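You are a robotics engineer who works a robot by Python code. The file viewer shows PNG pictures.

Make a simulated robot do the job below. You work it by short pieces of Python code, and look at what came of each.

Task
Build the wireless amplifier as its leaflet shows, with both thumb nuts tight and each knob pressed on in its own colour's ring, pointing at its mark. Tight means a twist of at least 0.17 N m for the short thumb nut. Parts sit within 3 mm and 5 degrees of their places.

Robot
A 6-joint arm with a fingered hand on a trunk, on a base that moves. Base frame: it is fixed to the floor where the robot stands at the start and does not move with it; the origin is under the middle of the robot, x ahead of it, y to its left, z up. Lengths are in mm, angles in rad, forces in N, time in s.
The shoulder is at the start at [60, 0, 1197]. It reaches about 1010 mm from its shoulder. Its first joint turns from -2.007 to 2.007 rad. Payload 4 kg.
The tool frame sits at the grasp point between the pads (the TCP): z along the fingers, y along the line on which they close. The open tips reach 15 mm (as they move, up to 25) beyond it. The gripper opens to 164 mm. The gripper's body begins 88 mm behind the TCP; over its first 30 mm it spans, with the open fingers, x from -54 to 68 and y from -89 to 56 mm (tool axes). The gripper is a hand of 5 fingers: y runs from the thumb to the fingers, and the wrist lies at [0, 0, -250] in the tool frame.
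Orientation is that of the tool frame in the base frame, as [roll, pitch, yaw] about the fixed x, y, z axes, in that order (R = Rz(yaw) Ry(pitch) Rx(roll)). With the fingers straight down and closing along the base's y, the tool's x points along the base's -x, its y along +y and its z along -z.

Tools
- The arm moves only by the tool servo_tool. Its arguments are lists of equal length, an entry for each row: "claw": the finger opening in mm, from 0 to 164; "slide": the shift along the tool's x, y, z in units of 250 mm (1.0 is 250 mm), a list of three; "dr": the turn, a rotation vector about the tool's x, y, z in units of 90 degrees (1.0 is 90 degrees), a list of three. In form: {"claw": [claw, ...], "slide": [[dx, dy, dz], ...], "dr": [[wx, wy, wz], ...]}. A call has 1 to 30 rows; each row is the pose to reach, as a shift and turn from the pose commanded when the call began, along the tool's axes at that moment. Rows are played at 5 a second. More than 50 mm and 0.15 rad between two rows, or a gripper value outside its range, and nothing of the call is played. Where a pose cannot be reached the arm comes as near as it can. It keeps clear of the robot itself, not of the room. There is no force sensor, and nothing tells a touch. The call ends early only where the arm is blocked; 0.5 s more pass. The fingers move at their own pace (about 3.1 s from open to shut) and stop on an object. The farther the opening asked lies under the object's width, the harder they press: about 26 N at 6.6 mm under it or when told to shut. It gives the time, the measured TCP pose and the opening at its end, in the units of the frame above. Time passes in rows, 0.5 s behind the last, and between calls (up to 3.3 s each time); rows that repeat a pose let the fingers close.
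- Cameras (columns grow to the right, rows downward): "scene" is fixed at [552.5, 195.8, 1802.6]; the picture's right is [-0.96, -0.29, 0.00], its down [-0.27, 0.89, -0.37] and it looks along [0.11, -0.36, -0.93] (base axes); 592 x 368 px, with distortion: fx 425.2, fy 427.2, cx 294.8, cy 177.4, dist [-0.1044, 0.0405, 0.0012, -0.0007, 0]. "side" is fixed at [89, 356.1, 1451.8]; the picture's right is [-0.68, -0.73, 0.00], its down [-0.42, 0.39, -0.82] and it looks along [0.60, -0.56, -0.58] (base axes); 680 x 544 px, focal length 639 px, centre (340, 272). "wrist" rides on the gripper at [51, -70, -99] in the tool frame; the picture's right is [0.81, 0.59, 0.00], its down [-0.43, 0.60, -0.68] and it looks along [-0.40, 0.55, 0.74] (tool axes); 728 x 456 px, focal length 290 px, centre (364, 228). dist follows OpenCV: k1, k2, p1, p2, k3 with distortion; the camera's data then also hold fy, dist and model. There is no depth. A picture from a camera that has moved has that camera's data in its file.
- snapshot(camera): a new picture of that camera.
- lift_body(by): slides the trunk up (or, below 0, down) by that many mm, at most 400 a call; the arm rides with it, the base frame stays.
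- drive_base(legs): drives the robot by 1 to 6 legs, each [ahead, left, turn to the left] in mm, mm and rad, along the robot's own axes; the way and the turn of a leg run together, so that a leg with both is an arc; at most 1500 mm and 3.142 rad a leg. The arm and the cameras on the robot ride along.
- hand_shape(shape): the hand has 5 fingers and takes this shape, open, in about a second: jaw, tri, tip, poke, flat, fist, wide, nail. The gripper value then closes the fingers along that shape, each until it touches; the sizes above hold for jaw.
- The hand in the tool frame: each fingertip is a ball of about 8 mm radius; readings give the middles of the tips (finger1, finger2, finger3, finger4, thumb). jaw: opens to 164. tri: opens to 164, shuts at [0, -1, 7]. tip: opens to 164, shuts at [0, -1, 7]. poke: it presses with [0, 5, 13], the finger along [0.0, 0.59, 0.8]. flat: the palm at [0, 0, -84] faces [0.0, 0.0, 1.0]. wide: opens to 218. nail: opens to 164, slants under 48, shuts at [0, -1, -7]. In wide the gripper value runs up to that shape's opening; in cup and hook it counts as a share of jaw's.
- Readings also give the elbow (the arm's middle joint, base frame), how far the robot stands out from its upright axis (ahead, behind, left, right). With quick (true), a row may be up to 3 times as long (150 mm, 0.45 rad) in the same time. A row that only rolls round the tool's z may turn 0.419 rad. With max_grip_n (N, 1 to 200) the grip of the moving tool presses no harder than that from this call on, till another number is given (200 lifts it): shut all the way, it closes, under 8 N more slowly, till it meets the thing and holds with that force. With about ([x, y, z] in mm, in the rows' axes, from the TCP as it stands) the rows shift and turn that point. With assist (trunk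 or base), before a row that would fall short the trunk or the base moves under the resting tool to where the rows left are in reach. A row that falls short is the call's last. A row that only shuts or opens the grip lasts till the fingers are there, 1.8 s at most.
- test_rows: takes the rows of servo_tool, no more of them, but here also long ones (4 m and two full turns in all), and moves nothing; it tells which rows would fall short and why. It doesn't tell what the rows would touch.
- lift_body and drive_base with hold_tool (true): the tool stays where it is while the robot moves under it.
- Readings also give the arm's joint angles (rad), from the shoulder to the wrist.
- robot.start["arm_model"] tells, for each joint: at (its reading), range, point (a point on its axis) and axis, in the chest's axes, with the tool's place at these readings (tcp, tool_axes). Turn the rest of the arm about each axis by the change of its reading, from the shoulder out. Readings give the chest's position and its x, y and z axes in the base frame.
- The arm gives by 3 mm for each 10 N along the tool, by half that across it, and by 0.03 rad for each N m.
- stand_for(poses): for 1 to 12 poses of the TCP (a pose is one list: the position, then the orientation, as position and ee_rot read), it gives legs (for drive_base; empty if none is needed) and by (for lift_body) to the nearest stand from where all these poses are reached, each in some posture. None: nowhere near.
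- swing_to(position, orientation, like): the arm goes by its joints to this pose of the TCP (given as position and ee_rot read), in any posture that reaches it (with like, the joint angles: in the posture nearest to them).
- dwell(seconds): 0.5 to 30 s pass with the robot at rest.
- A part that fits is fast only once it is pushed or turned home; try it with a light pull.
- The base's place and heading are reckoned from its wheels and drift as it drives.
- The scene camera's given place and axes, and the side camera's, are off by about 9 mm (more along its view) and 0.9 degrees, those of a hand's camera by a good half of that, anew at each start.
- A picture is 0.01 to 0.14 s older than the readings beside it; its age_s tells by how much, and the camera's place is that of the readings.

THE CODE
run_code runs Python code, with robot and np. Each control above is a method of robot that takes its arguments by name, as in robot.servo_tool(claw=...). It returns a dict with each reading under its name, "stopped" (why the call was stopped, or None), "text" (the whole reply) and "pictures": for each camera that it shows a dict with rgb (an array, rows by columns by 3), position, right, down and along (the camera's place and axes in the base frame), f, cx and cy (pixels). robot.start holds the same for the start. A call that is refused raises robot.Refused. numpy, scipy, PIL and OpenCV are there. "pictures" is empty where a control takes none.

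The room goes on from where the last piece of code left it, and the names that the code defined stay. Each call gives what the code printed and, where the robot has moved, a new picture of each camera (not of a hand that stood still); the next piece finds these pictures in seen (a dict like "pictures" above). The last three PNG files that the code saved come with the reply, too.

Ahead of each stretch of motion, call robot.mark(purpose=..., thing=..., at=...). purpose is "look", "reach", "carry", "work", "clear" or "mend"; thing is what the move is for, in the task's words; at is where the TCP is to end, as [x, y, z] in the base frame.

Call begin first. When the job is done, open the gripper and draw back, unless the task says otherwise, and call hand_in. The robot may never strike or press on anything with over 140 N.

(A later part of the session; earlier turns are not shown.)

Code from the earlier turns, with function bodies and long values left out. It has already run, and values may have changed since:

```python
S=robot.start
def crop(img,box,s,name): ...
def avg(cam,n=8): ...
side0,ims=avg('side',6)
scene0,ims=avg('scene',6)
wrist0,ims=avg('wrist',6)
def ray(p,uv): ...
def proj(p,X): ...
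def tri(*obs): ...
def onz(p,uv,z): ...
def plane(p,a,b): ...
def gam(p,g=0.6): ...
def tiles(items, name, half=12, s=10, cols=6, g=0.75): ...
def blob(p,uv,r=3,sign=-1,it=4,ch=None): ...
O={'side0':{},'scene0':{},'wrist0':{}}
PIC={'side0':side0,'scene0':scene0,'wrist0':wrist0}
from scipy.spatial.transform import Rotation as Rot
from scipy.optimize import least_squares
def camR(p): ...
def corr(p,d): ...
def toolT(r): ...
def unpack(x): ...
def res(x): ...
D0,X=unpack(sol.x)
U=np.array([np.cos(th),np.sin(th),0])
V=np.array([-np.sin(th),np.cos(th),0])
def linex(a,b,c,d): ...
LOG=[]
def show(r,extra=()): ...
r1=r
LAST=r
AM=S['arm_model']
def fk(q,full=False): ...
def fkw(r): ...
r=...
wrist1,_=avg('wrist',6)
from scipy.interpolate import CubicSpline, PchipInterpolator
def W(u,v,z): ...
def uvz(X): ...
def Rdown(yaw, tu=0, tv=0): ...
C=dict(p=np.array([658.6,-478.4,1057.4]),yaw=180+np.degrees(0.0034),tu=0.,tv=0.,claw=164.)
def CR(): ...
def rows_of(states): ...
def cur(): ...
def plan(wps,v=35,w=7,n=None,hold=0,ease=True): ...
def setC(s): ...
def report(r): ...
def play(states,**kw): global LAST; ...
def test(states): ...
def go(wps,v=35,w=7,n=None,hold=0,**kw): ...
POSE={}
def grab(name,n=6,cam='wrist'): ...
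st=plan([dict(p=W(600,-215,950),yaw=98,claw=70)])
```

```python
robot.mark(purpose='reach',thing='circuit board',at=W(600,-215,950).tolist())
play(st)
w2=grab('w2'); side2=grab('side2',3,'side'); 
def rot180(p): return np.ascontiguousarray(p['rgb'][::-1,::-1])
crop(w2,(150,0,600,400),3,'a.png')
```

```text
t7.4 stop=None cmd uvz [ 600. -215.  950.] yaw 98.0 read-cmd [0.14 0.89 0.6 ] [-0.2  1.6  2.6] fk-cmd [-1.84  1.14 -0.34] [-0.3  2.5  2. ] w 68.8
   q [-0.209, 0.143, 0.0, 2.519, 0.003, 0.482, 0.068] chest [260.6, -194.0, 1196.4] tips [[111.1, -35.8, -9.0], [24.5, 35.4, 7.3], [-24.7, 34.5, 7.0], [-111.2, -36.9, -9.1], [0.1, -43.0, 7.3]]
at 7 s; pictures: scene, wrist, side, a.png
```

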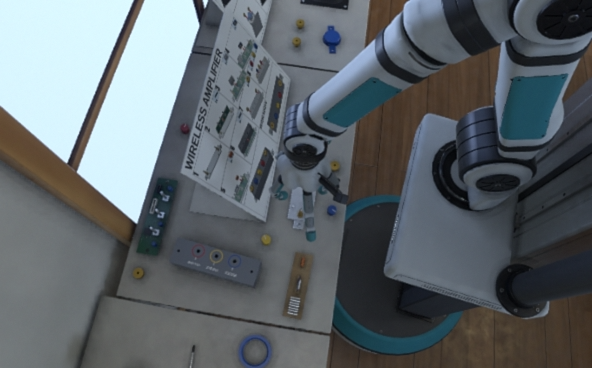

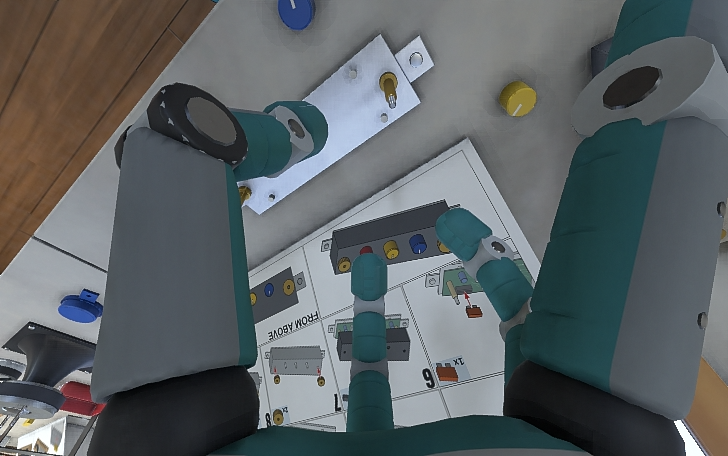

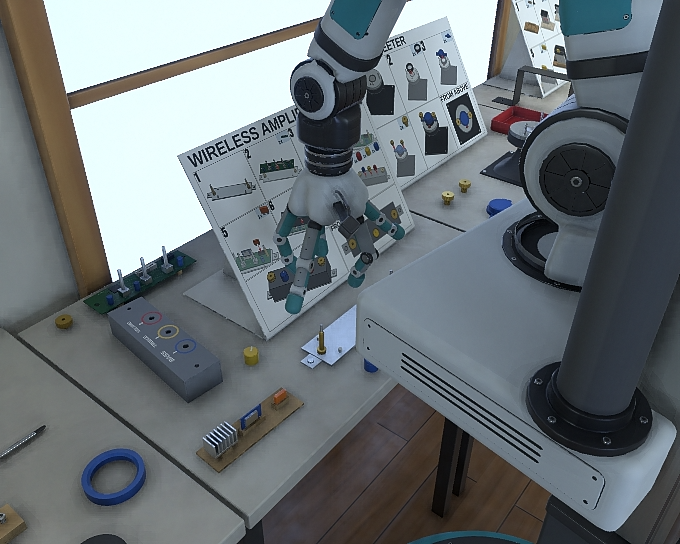

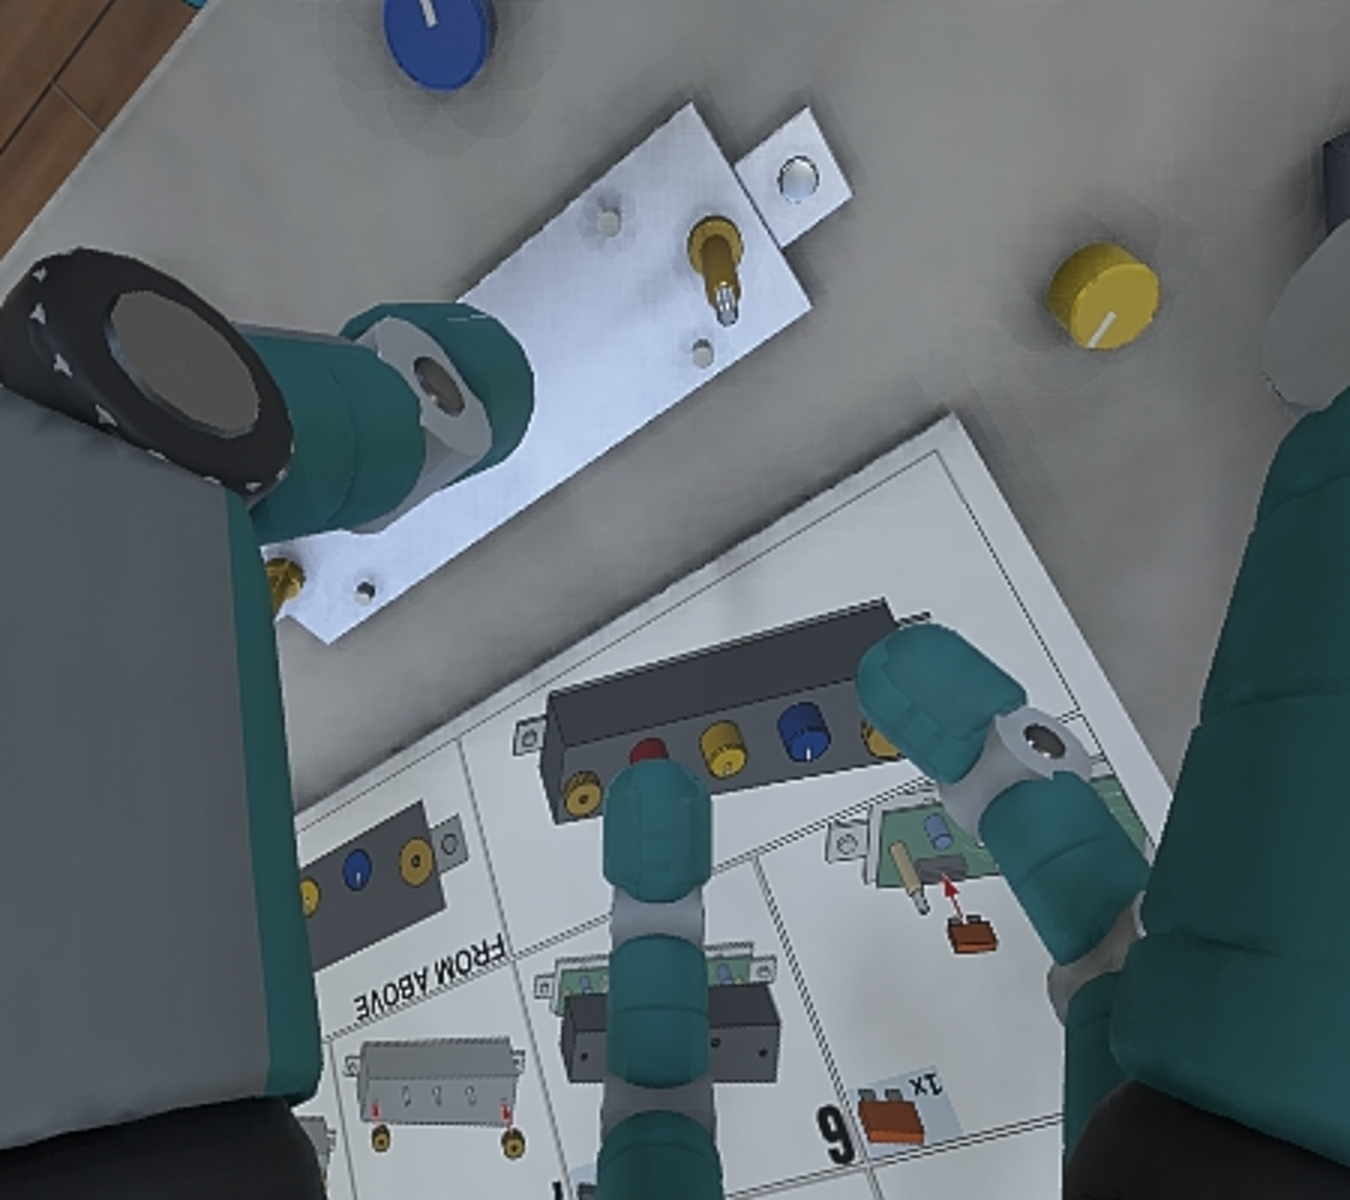

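```python
Rn=np.array([[0.809,-0.433,-0.398],[0.588,0.5947,0.548],[0,-0.6774,0.7356]]); u_,_,v_=np.linalg.svd(Rn); Rn=u_@v_
camT0=dict(position=np.array([51.,-69.6,-99]),right=Rn[:,0],down=Rn[:,1],along=Rn[:,2],f=290.4,cx=364.,cy=228.)
camT=corr(camT0,D0['wrist0'])
for nm,uv in (('thumb PIP cap',(212,121)),('thumb DIP cap',(296,127)),('PIP outer',(148,100)),('open PIP cap',(171,101))):
    for cam in (camT0,camT):
        o,d=ray(cam,uv); print(nm,o+d*(9.5-o[0])/d[0],end=' ')
    print()
print(proj(camT0,LAST['fingertips']),proj(camT,LAST['fingertips']))
crop(gam(side2),(250,130,420,330),6,'a.png')
print(w2['position'],uvz(w2['position']))
print(CR().T@(w2['position']-C['p']))
```

```text
thumb PIP cap [  9.5  -68.28 -37.23] thumb PIP cap [  9.5  -66.68 -42.44] 
thumb DIP cap [  9.5  -50.29  -6.77] thumb DIP cap [  9.5  -50.48 -14.97] 
PIP outer [  9.5  -77.38 -45.94] PIP outer [  9.5  -74.85 -50.28] 
open PIP cap [  9.5  -75.33 -41.62] open PIP cap [  9.5  -73.01 -46.39] 
[[690.98 -91.36]
 [443.96 231.83]
 [363.92 268.24]
 [145.2  284.17]
 [298.34 140.26]] [[ 721.14 -121.19]
 [ 450.63  227.51]
 [ 368.19  265.37]
 [ 144.7   281.73]
 [ 302.45  132.02]]
[ 548.2  -88.1 1048.3] [ 530.6  -163.54 1048.3 ]
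[ 51.46 -69.4  -98.3 ]
at 7 s; pictures: a.png
```

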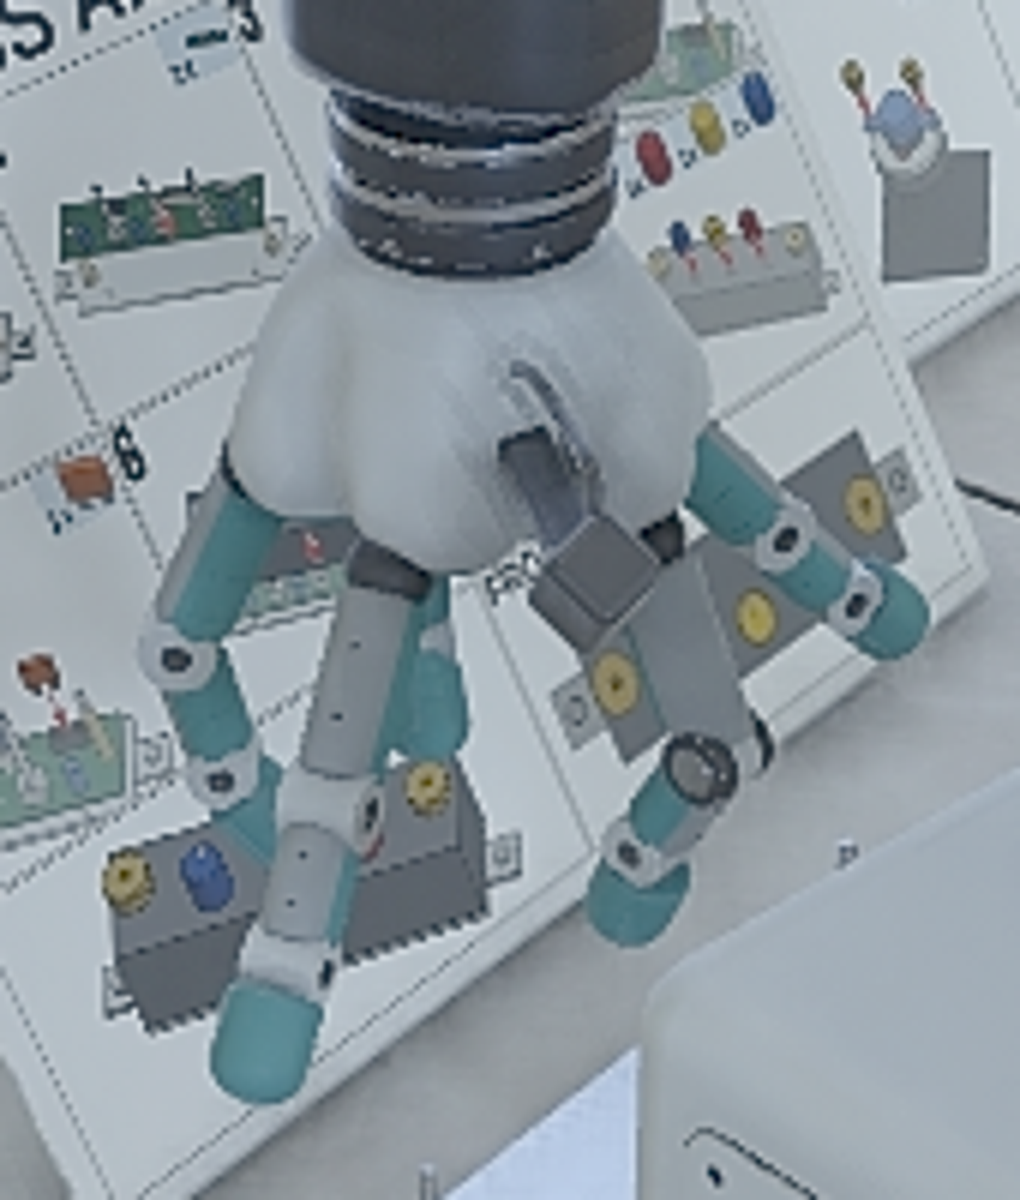

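```python
st=plan([dict(p=W(665,-60,945)),dict(p=W(800,-5,935))])
robot.mark(purpose='reach',thing='circuit board',at=W(800,-5,935).tolist())
play(st)
w3=grab('w3')
crop(gam(w3,0.8),(200,0,600,456),3,'a.png')
```

```text
t10.1 stop=None cmd uvz [800.  -5. 935.] yaw 98.0 read-cmd [-0.58  1.   -1.2 ] [-0.5  3.6  2.6] fk-cmd [-0.97  0.12 -1.86] [-1.8  4.   1.5] w 69.9
   q [-0.564, 0.672, 0.0, 1.702, 0.003, 0.77, 0.424] chest [262.5, -193.7, 1195.9] tips [[111.1, -35.8, -9.0], [24.5, 34.3, 6.0], [-24.7, 34.5, 7.0], [-111.2, -36.9, -9.1], [0.1, -43.0, 7.3]]
at 10 s; pictures: scene, wrist, side, a.png
```

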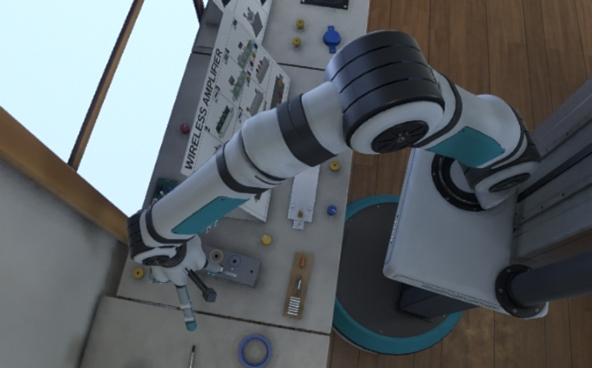

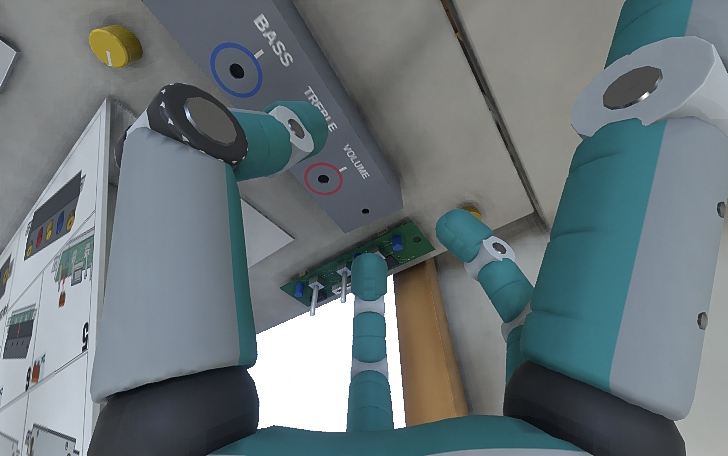

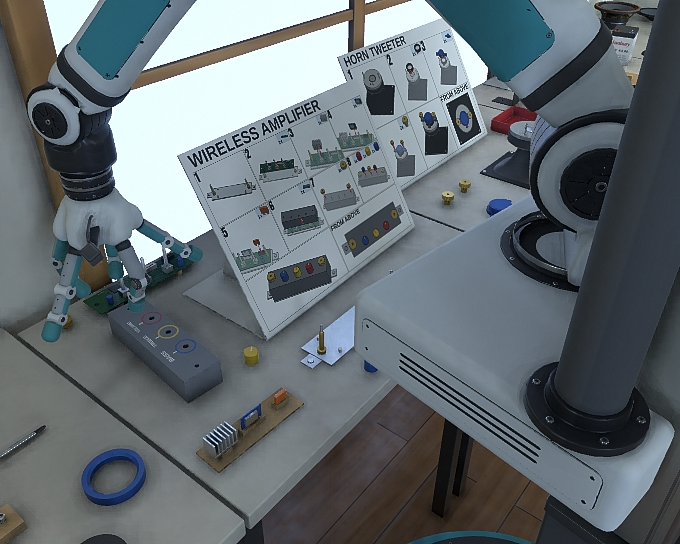

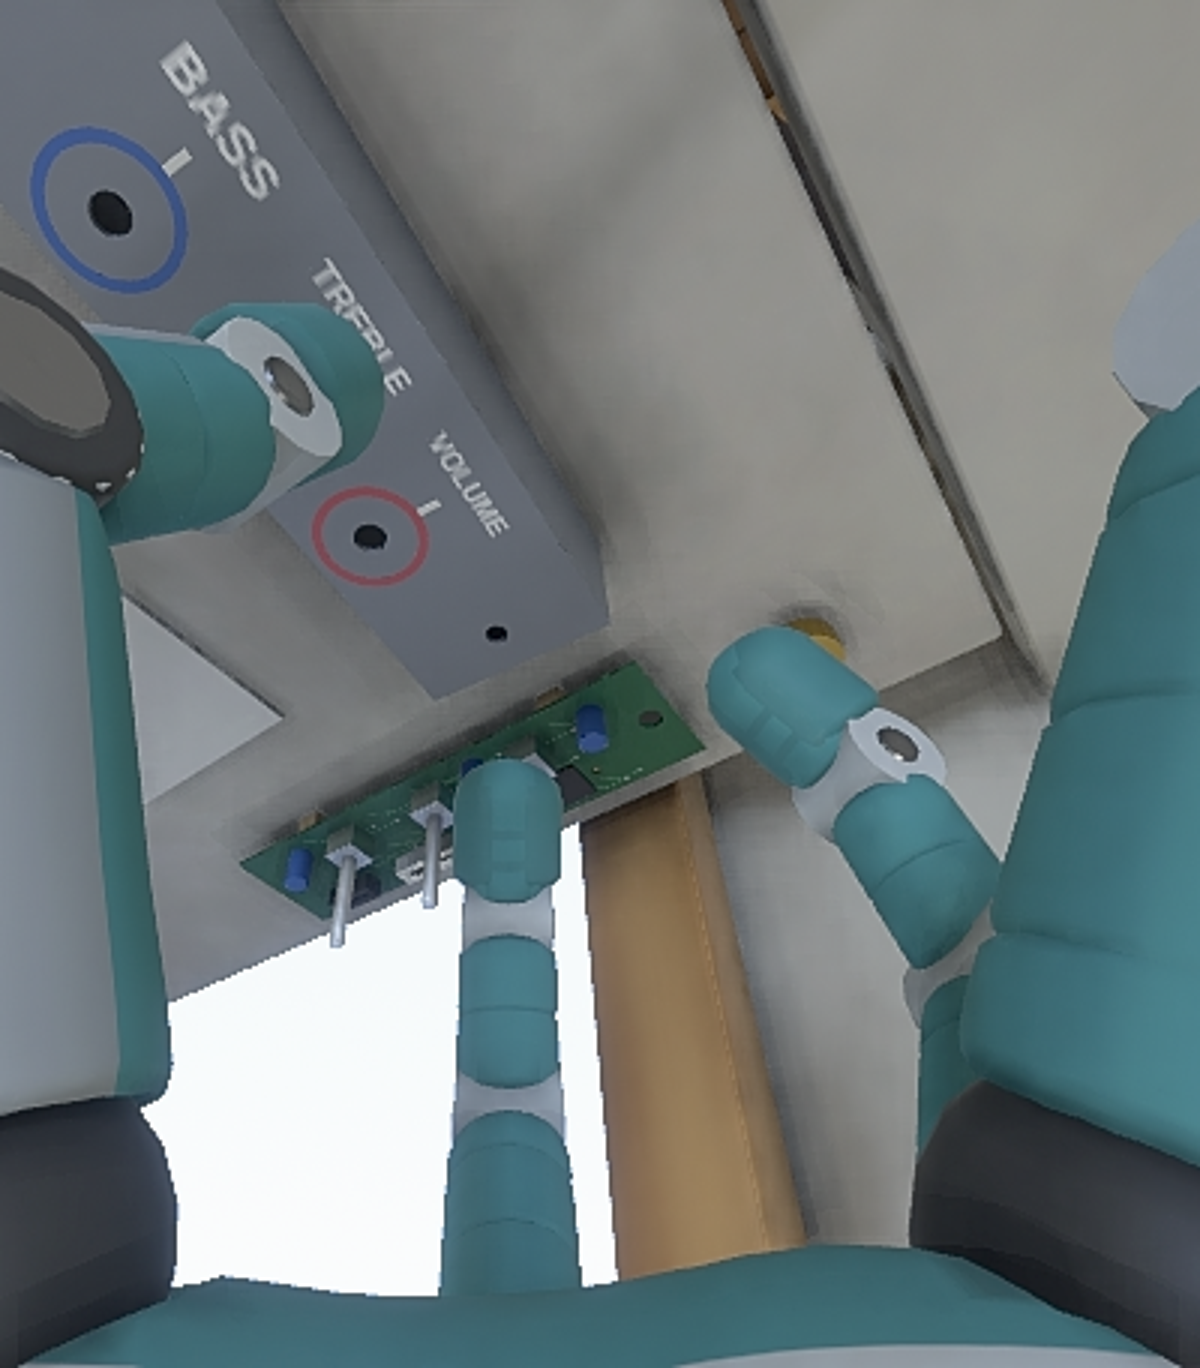

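```python
O['wrist1']=dict(nutA=blob(wrist1,(511,172.7),3),cov_b=blob(wrist1,(488.7,321.7),2.5),cov_h2=blob(wrist1,(512,317.2),2.2),leafBR=(296.7,121.5),leafBL=(477.3,272.3),plFR=(465.8,163.8),plFL=(431,188),plNL=(499.3,255.5),postF=(461.8,204.3),tabFRa=(447,162),tabFLa=(431.7,171.8))
O['w2']=dict(plNR=(380.3,33.7),plNL=(420.7,102.5),plFL=(259.5,214.3),leafBL=(467.5,137),postN=(392.7,104.7),tabNRa=(419,35.3),tabNLa=(434.3,64.7))
O['w3']=dict(cov_b=blob(w3,(237,71),9),cov_r=blob(w3,(323.3,179),6.5),cov_h1=blob(w3,(365.5,211),4.5),pcb_h1=blob(w3,(417,239.5),4.5),footL=(294.3,238.7),tabBL=(533.3,212),pcbLN=(411.7,220),pcbLF=(435.3,250),pcbRN=(280,287.7),pcbRF=(308.5,306.5),plNL=(17.5,53.5),covRa=(345.3,233.3),covRb=(403,208),shaft3=(312.3,314),shaft2=(343.3,301.5))
O['side0'].update(pcbLN=(101.3,314.5),pcbLF=(83.3,301.7),pcbRN=(196.7,261),pcbRF=(177,250.3),covRa=(142,296.8),covRb=(107,312.8),covBa=(220.2,360),covBb=(185.3,381.7),shaft1=(119,270),shaft2=(142,258),shaft3=(163.3,246.8),tabNRa=(312.7,368.5),tabNLa=(300.5,361.8),tabFRa=(407,289.8),tabFLa=(395.5,284))
O['scene0'].update(pcbLN=(157.7,255.3),pcbLF=(136.3,252),pcbRN=(178,180.5),pcbRF=(158,177.7),shaft1=(151,228.3),shaft2=(156.5,210.5),shaft3=(161.5,192.6))
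tiles([(k,PIC[n],v) for n in ('wrist1','w2') for k,v in O[n].items()],'a.png',half=10,s=10,cols=7)
tiles([(k,PIC[n],v) for n in ('w3',) for k,v in O[n].items()],'b.png',half=10,s=10,cols=7)
tiles([(k,PIC[n],v) for n in ('side0','scene0') for k,v in O[n].items() if k[:4] in('pcbL','pcbR','covR','covB','shaf','tabN') or k[-1]=='a'],'c.png',half=10,s=10,cols=7,g=0.55)
```

```text
at 10 s; pictures: a.png, b.png, c.png
```

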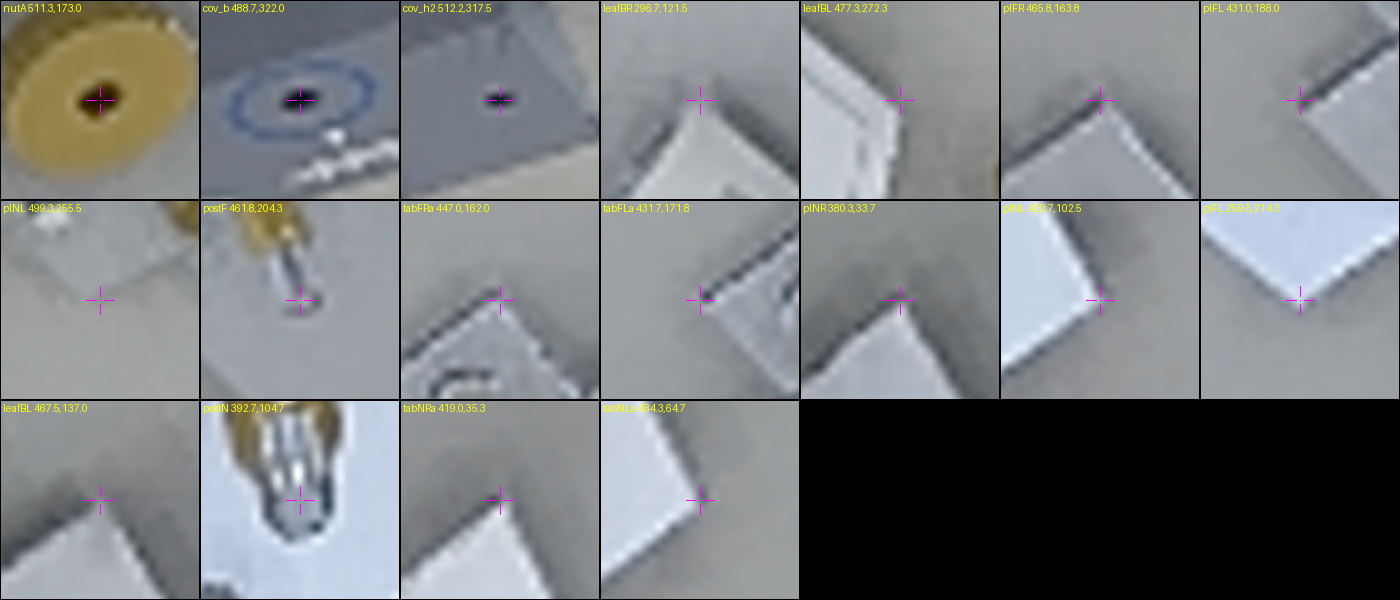

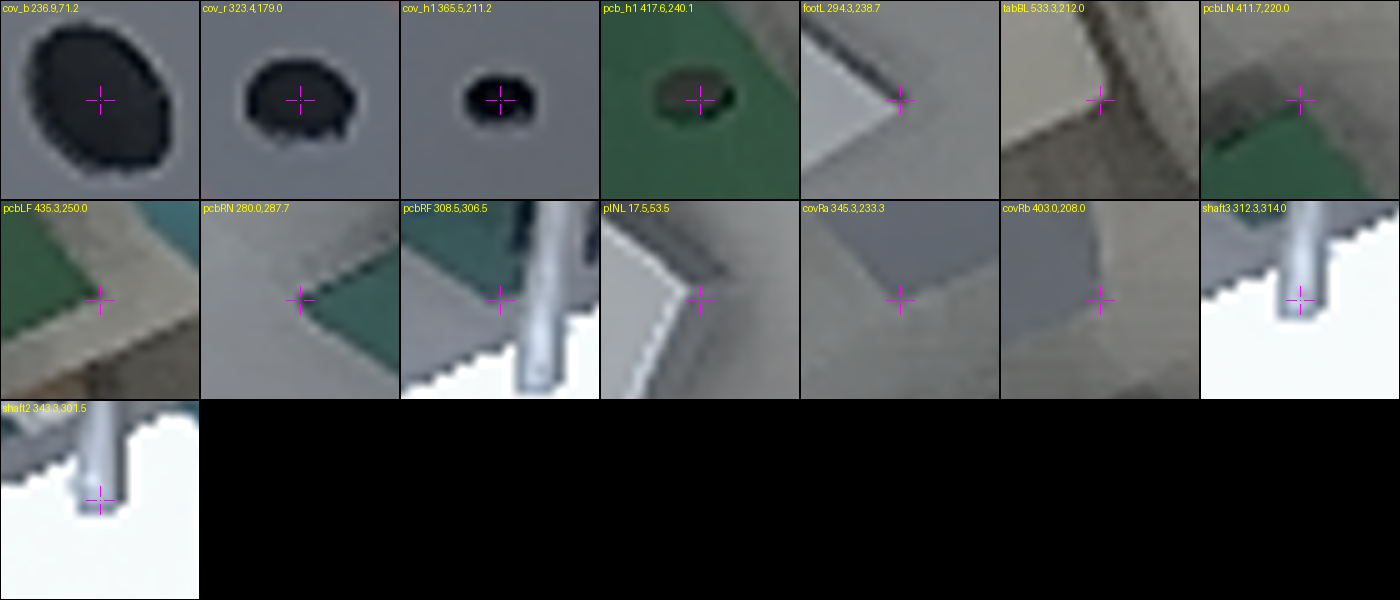

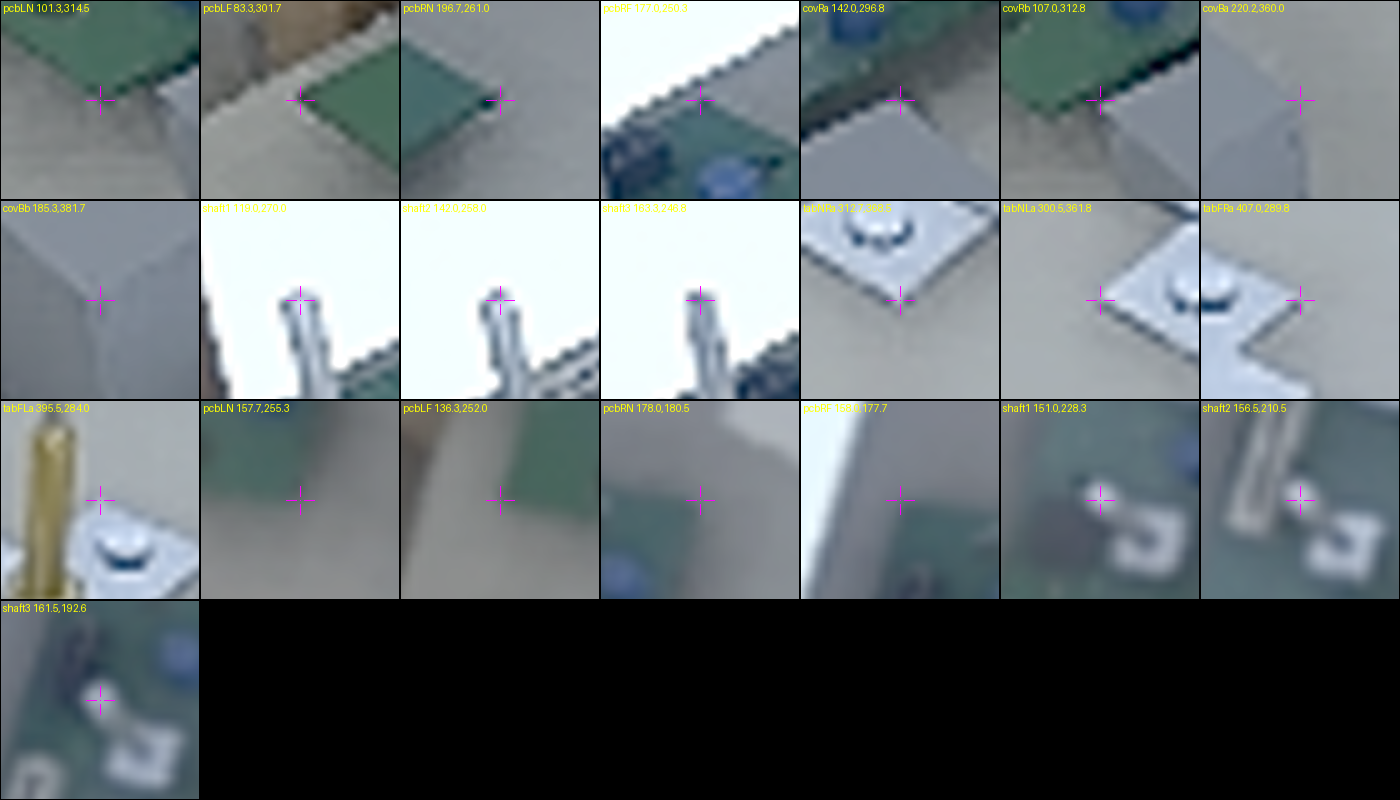

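```python
O['wrist1'].update(plFR=(466.2,164.1),plFL=(431.0,188.8),plNL=(499.5,255.0),postF=(461.6,204.1),tabFRa=(446.8,161.8),tabFLa=(431.7,171.9),leafBR=(296.9,121.4))
O['w2'].update(plNL=(420.9,102.7),plFL=(259.5,214.8),postN=(392.6,106.2),tabNRa=(419.2,35.2),tabNLa=(434.6,64.8),leafBL=(467.7,137.2))
O['w3'].update(pcb_h1=(417.0,239.7),footL=(294.3,239.1),tabBL=(534.3,212.2),pcbLN=(411.4,220.5),pcbLF=(435.5,249.6),pcbRN=(279.6,287.8),pcbRF=(308.2,306.5),covRa=(345.2,233.3),covRb=(403.2,208.3),shaft3=(312.0,314.5),shaft2=(343.2,301.6)); O['w3'].pop('plNL')
O['side0'].update(pcbLN=(101.3,314.3),pcbLF=(83.0,301.6),pcbRN=(196.6,260.8),covRa=(142.2,296.8),covRb=(107,313.0),covBa=(219.8,360.3),covBb=(185.0,381.8),shaft1=(119,270.3),shaft3=(163.3,246.8),tabNRa=(312.9,368.4),tabNLa=(300.3,361.7),tabFLa=(395.3,284.1))
O['scene0'].update(pcbLN=(157.5,256),pcbLF=(136.3,252.7),pcbRN=(178.2,180.3),shaft2=(156.4,210.4),shaft3=(161.4,192.4))
POSE['wrist0']=dict(cmd=np.r_[396.8,-282.6,1057.2,180,0,0,164],r={k:v for k,v in S.items() if k!='pictures'},cam='wrist')
def toolprior(n):
    e=POSE[n]; pc=e['cmd'][:3]; Rc=Rdown(*e['cmd'][3:6])
    p1,R1=toolT(e['r']); p2,R2=fkw(e['r'])
    R3=camR(PIC[n])@Rn.T; p3=PIC[n]['position']-R3@camT0['position']
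    p=(p1+p2+p3+pc)/4
    rv=np.mean([Rot.from_matrix(Rx@Rc.T).as_rotvec() for Rx in (R1,R2,R3)],0)
    return p,Rot.from_rotvec(rv).as_matrix()@Rc
def camW(ct,p,R):
    q=dict(ct); q['position']=p+R@ct['position']
    for k in ('right','down','along'): q[k]=R@ct[k]
    return q
TOOLOBS=[(LAST['fingertips'][4],(304,127),4),(LAST['fingertips'][1],(452,226),3),(LAST['fingertips'][2],(369,268),2)]
FIXOBS=[('side0','wrist0',S['fingertips'][i],O['side0'][k],1.5) for k,i in (('f1',0),('f2',1),('f3',2),('th',4))]
GROUPS=[['plNL','plNR','plFR','plFL'],['cov_h1','cov_h2','cov_y','cov_r','cov_b','covRa','covRb'],['nutA','nutB'],['hol1','hol2','hol3'],['tabBL','tabFR'],['leafBL','leafBR'],['pcbLN','pcbLF','pcbRN','pcbRF','pcb_h1'],['tabNRa','tabNLa','tabFRa','tabFLa'],['postN','postF'],['shaft1','shaft2','shaft3']]
SIG={}; EXTRA=[]; BA=dict(X=dict(X),D={})
from scipy.sparse import lil_matrix
def bundle(verbose=True):
    views=[n for n in O if O[n]]; wv=[n for n in views if n in POSE and POSE[n]['cam']=='wrist']
    pri={n:toolprior(n) for n in wv}
    names=sorted({k for n in views for k in O[n] if sum(k in O[m] for m in views)>=2})
    keys=['side','scene','he']+wv; nk=len(keys)
    def build(x):
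        D={k:x[6*i:6*i+6] for i,k in enumerate(keys)}; Xs={k:x[6*nk+3*i:6*nk+3*i+3] for i,k in enumerate(names)}
        ct=corr(camT0,D['he']); cams={}; T={}
        for n in views:
            if n in wv:
                T[n]=(pri[n][0]+D[n][:3],Rot.from_rotvec(D[n][3:]/1000).as_matrix()@pri[n][1]); cams[n]=camW(ct,*T[n])
            elif n.startswith('side'): cams[n]=corr(side0,D['side'])
            else: cams[n]=corr(scene0,D['scene'])
        return D,Xs,ct,cams,T
    def res(x,det=None):
        D,Xs,ct,cams,T=build(x); r=[]
        for k in ('side','scene'): r+=[D[k][:3]/np.array([6,6,9]),D[k][3:]/11]
        r+=[D['he'][:3]/np.array([3,3,5]),D['he'][3:]/6]
        for n in wv: r+=[D[n][:3]/(np.array([4,4,.6]) if n=='wrist0' else POSE[n].get('sp',0.7)),D[n][3:]/(np.array([1.5,1.5,6]) if n=='wrist0' else POSE[n].get('sr',1.5))]
        for n in views:
            ks=[k for k in O[n] if k in Xs]
            if not ks: continue
            e=np.atleast_2d(proj(cams[n],[Xs[k] for k in ks]))-np.array([O[n][k] for k in ks])
            s=np.array([SIG.get((n,k),0.8 if k[:4] in('leaf','tabB','foot') or k=='tabFR' else 0.35) for k in ks])
            r.append((e/s[:,None]).ravel())
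            if det is not None: det+=[(n,k,ee.round(1)) for k,ee,ss in zip(ks,e,s) if np.abs(ee/ss).max()>2.2]
        for Y,uv,s in TOOLOBS: r.append((proj(ct,Y)-uv)/s)
        for n,m,Y,uv,s in FIXOBS: r.append((proj(cams[n],T[m][0]+T[m][1]@np.array(Y))-uv)/s)
        for g in GROUPS:
            z=np.array([Xs[k][2] for k in g if k in Xs]); 
            if len(z)>1: r.append((z-z.mean())/0.2)
        for f in EXTRA: r.append(np.atleast_1d(f(Xs,cams,T,ct)))
        return np.concatenate(r)
    x0=np.r_[np.concatenate([BA['D'].get(k,np.zeros(6)) for k in keys]),np.zeros(3*len(names))]
    cams=build(x0)[3]
    x0[6*nk:]=np.concatenate([BA['X'][k] if k in BA['X'] else tri(*[(cams[n],O[n][k]) for n in views if k in O[n]])[0] for k in names])
    sol=least_squares(res,x0,loss='soft_l1',f_scale=1.5,x_scale=1.0,max_nfev=25)
    D,Xs,ct,cams,T=build(sol.x); BA.update(D=D,X=Xs,ct=ct,cams=cams,T=T); det=[]; res(sol.x,det)
    cov=np.linalg.pinv(sol.jac.T@sol.jac); sg=np.sqrt(np.diag(cov))
    print('cost',round(sol.cost,1),'n',len(sol.fun),len(sol.x),'outliers',det)
    print('he',D['he'],'+-',sg[12:18],'cam in tool',ct['position'])
    if verbose:
        for n in wv: print(n,'true-cmd',uvz(T[n][0]-POSE[n]['cmd'][:3]),(Rot.from_matrix(T[n][1]@Rdown(*POSE[n]['cmd'][3:6]).T).as_rotvec()*1000).round(1),'dev',D[n].round(1))
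def pr(*ks):
    for k in ks or BA['X']: print(k,uvz(BA['X'][k]))
bundle(); pr()
cw=BA['cams']['w3']; sd=BA['cams']['side0']
def vline(c1,a1,b1,c2,a2,b2):
    o,n=plane(c1,a1,b1); out=[]
    for uv in (a2,b2):
        o2,dd=ray(c2,uv); out.append(uvz(o2+dd*((o-o2)@n)/(dd@n)).round(0))
    return out
print('post right',vline(sd,(43.5,0),(111.5,282),cw,(393.3,275),(406,426)))
print('post front-left',vline(sd,(6,0),(87,290),cw,(425,261),(456,416)))
print('post wall',vline(sd,(0,19),(80,299),cw,(434,258),(468.5,414)))
```

```text
cost 53.2 n 310 150 outliers [('scene0', 'hol1', array([-0.4,  1.1])), ('wrist0', 'tabBL', array([ 3.9, -1.3])), ('wrist1', 'plNL', array([-2.3,  0.2]))]
he [-2.13  2.58  3.47  1.03 -2.97  0.36] +- [0.8  0.89 1.25 1.77 2.04 2.33] cam in tool [ 46.77 -67.41 -98.2 ]
wrist0 true-cmd [ 0.21 -0.33 -0.24] [-0.2  1.6  3.2] dev [-0.3 -0.4 -0.1  0.2  1.1  3.3]
wrist1 true-cmd [ 0.1   0.69 -0.29] [-1.2  1.2  0.4] dev [ 0.1  0.1  0.  -1.  -0.2 -0.3]
w2 true-cmd [-0.52  1.16 -0.08] [0.1 2.2 2.1] dev [-0.2  0.5  0.1 -0.  -0.1  0.4]
w3 true-cmd [-0.33  0.09 -0.71] [-2.2  3.1  2.2] dev [ 0.2 -0.2  0.5 -0.8 -0.5 -0.5]
covRa [868.34 -79.47 841.92]
covRb [874.38 -21.79 841.96]
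cov_b [726.2  -48.47 841.94]
cov_h1 [858.34 -49.16 841.95]
cov_h2 [683.32 -32.41 841.98]
cov_r [813.45 -56.86 841.91]
cov_y [769.34 -52.58 841.93]
footL [ 869.73 -155.4   803.19]
hol1 [ 550.67 -101.01  802.68]
hol2 [556.32  48.16 802.61]
hol3 [599.95  47.25 802.66]
leafBL [ 678.24 -160.72  804.4 ]
leafBR [ 690.6  -579.21  804.46]
leafTL [ 827.4  -155.33 1064.48]
nutA [ 533.07 -335.31  814.27]
nutB [947.12  13.5  814.27]
pcbLF [966.89 -32.58 812.14]
pcbLN [914.75 -32.98 812.14]
pcbRF [ 968.69 -225.6   812.14]
pcbRN [ 915.98 -226.03  812.09]
pcb_h1 [941.94 -41.85 812.13]
plFL [ 629.97 -381.21  803.42]
plFR [ 571.08 -381.31  803.39]
plNL [ 627.77 -179.85  803.45]
plNR [ 568.85 -180.41  803.48]
postF [ 600.52 -369.56  855.49]
postN [ 598.59 -193.19  855.6 ]
shaft1 [929.19 -85.5  861.65]
shaft2 [ 929.69 -129.56  861.68]
shaft3 [ 929.83 -173.51  861.63]
tabBL [987.93  70.89 801.08]
tabFLa [ 612.83 -403.53  802.54]
tabFR [ 494.02 -629.66  801.08]
tabFRa [ 588.59 -402.62  802.55]
tabNLa [ 609.6  -158.2   802.55]
tabNRa [ 586.   -158.57  802.61]
post right [array([966., -88., 823.]), array([976., -94., 967.])]
post front-left [array([1002.,  -60.,  790.]), array([1001.,  -60.,  960.])]
post wall [array([1033.,  -59.,  764.]), array([1041.,  -62.,  950.])]
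at 10 s; pictures: none, as the robot has not moved
```

```python
sc=BA['cams']['scene0']
print('rib base',uvz(onz(sd,(223,272.5),803)),uvz(onz(sd,(237,281),803)),'foot back',uvz(onz(sd,(222.5,269),803)))
for uv in [(379,233),(387.5,228.7),(300,273),(306,270)]: print('block',uvz(onz(cw,uv,801)),uvz(onz(cw,uv,810.5)))
crop(gam(side0,0.6),(160,235,260,315),12,'a.png')
crop(gam(w3,0.6),(270,205,445,325),8,'b.png')
crop(gam(scene0,0.6),(175,0,255,70),12,'c.png')
```

```text
rib base [ 863.76 -239.34  803.  ] [ 826.57 -237.43  803.  ] foot back [ 872.37 -246.03  803.  ]
block [919.02 -74.83 801.  ] [911.37 -70.04 810.5 ]
block [919.08 -63.76 801.  ] [911.42 -59.43 810.5 ]
block [ 918.45 -194.71  801.  ] [ 910.83 -185.01  810.5 ]
block [ 918.56 -184.41  801.  ] [ 910.92 -175.13  810.5 ]
at 10 s; pictures: a.png, b.png, c.png
```

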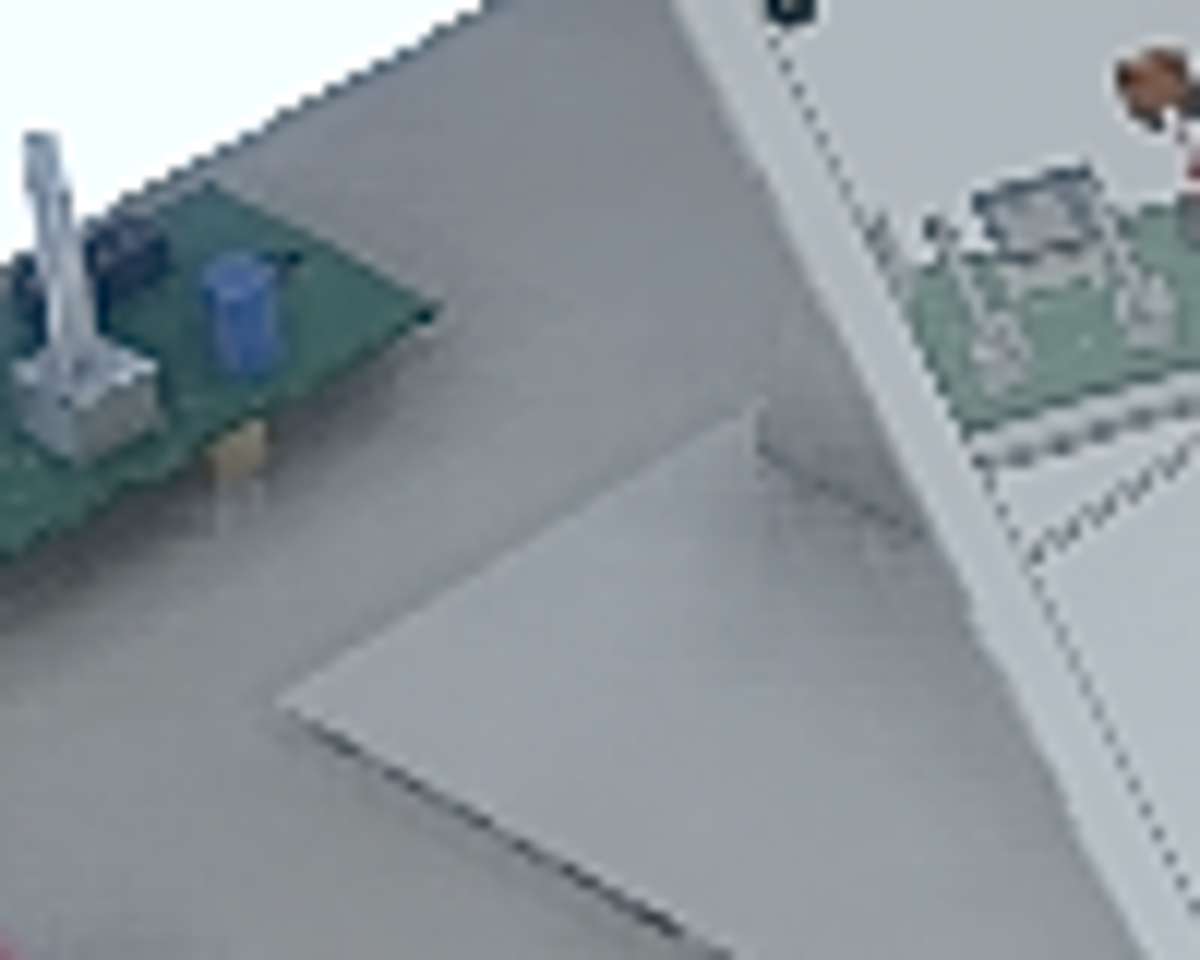

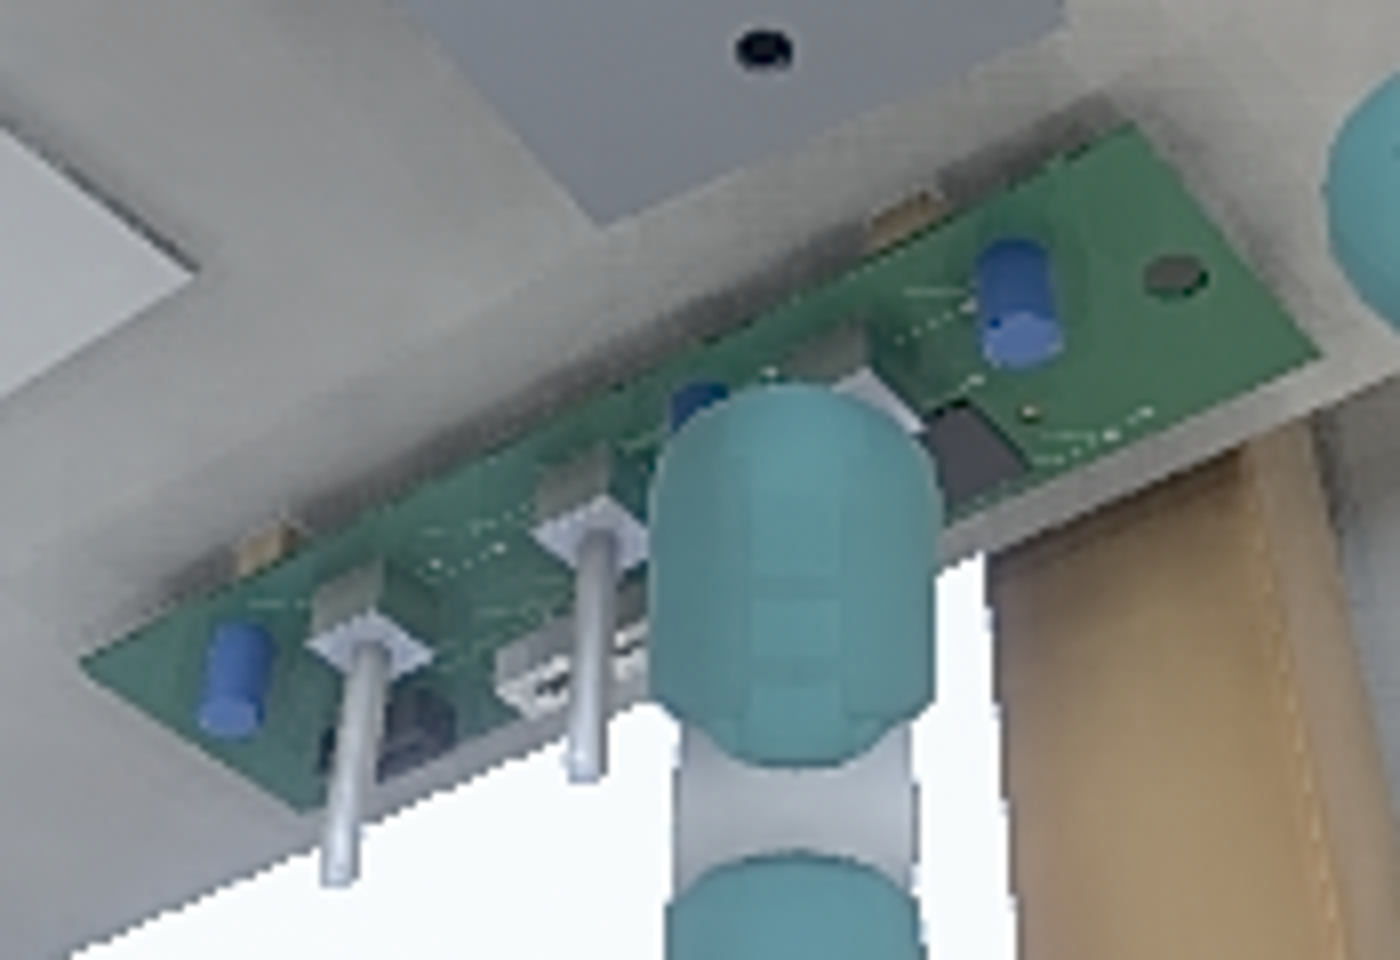

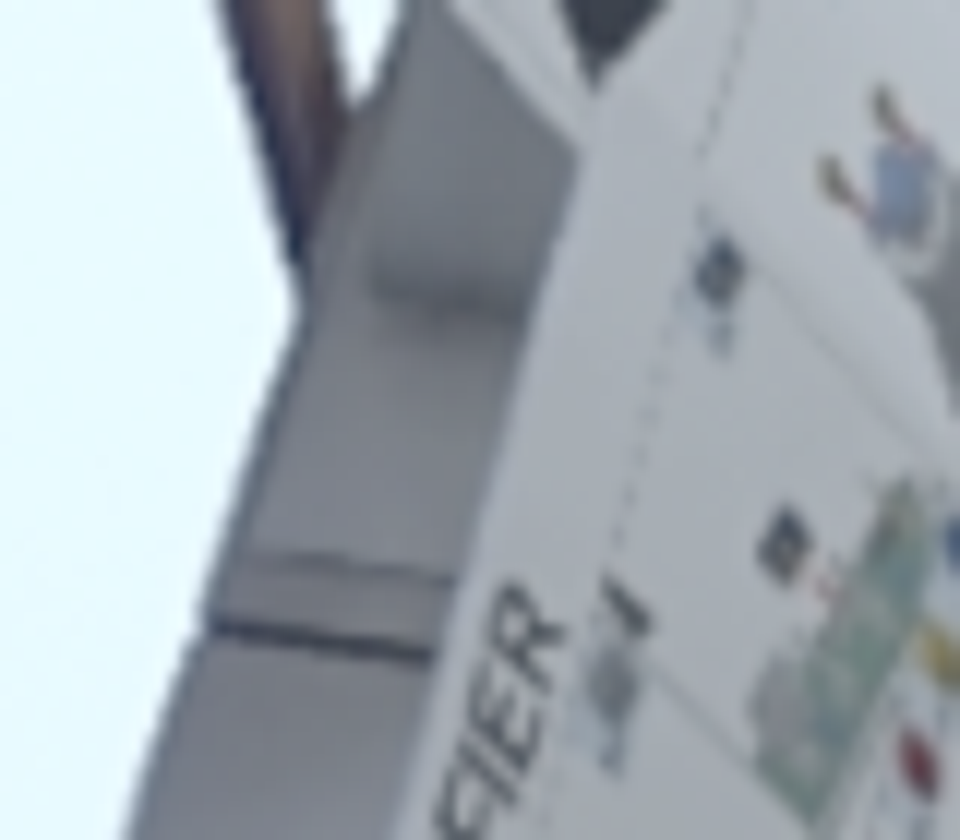

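```python
robot.mark(purpose='reach',thing='circuit board',at=W(928,-179,893).tolist())
r=robot.lift_body(by=124,hold_tool=True); LAST=r; report(r)
st=plan([dict(p=W(895,-70,910)),dict(p=W(928,-179,893),yaw=98.3)],v=25)
test(st)
play(st)
w4=grab('w4')
crop(gam(w4,0.8),(200,50,600,400),3.5,'a.png')
```

```text
t12.6 stop=None cmd uvz [800.  -5. 935.] yaw 98.0 read-cmd [-0.48  0.99 -1.5 ] [-0.2  1.6  2.6] fk-cmd [-0.64  0.34 -1.68] [-1.1  2.2  2.1] w 69.9
   q [-0.565, 0.922, 0.0, 1.641, 0.003, 0.579, 0.424] chest [263.2, -193.5, 1319.2] tips [[111.1, -35.8, -9.0], [24.5, 34.3, 6.0], [-24.7, 34.5, 7.0], [-111.2, -36.9, -9.1], [0.1, -43.0, 7.3]]
every row is in reach
fingertips at the last pose, as now bent (base frame): [[891.0, 58.0, 901.0], [974.0, -17.0, 886.0], [981.0, -67.0, 886.0], [923.0, -162.0, 901.0], [900.0, -53.0, 885.0]]
t15.5 stop=None cmd uvz [ 928. -179.  893.] yaw 98.3 read-cmd [-0.17  0.84  0.2 ] [-0.2  1.6 -2.7] fk-cmd [-1.6   1.32  0.2 ] [ 0.3  2.4 -1.8] w 69.9
   q [-0.229, 1.175, 0.0, 1.241, 0.003, 0.726, 0.087] chest [263.1, -193.9, 1320.6] tips [[111.1, -35.8, -9.0], [24.5, 34.3, 6.0], [-24.7, 34.5, 7.0], [-111.2, -36.9, -9.1], [0.1, -43.0, 7.3]]
at 16 s; pictures: scene, wrist, side, a.png
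```

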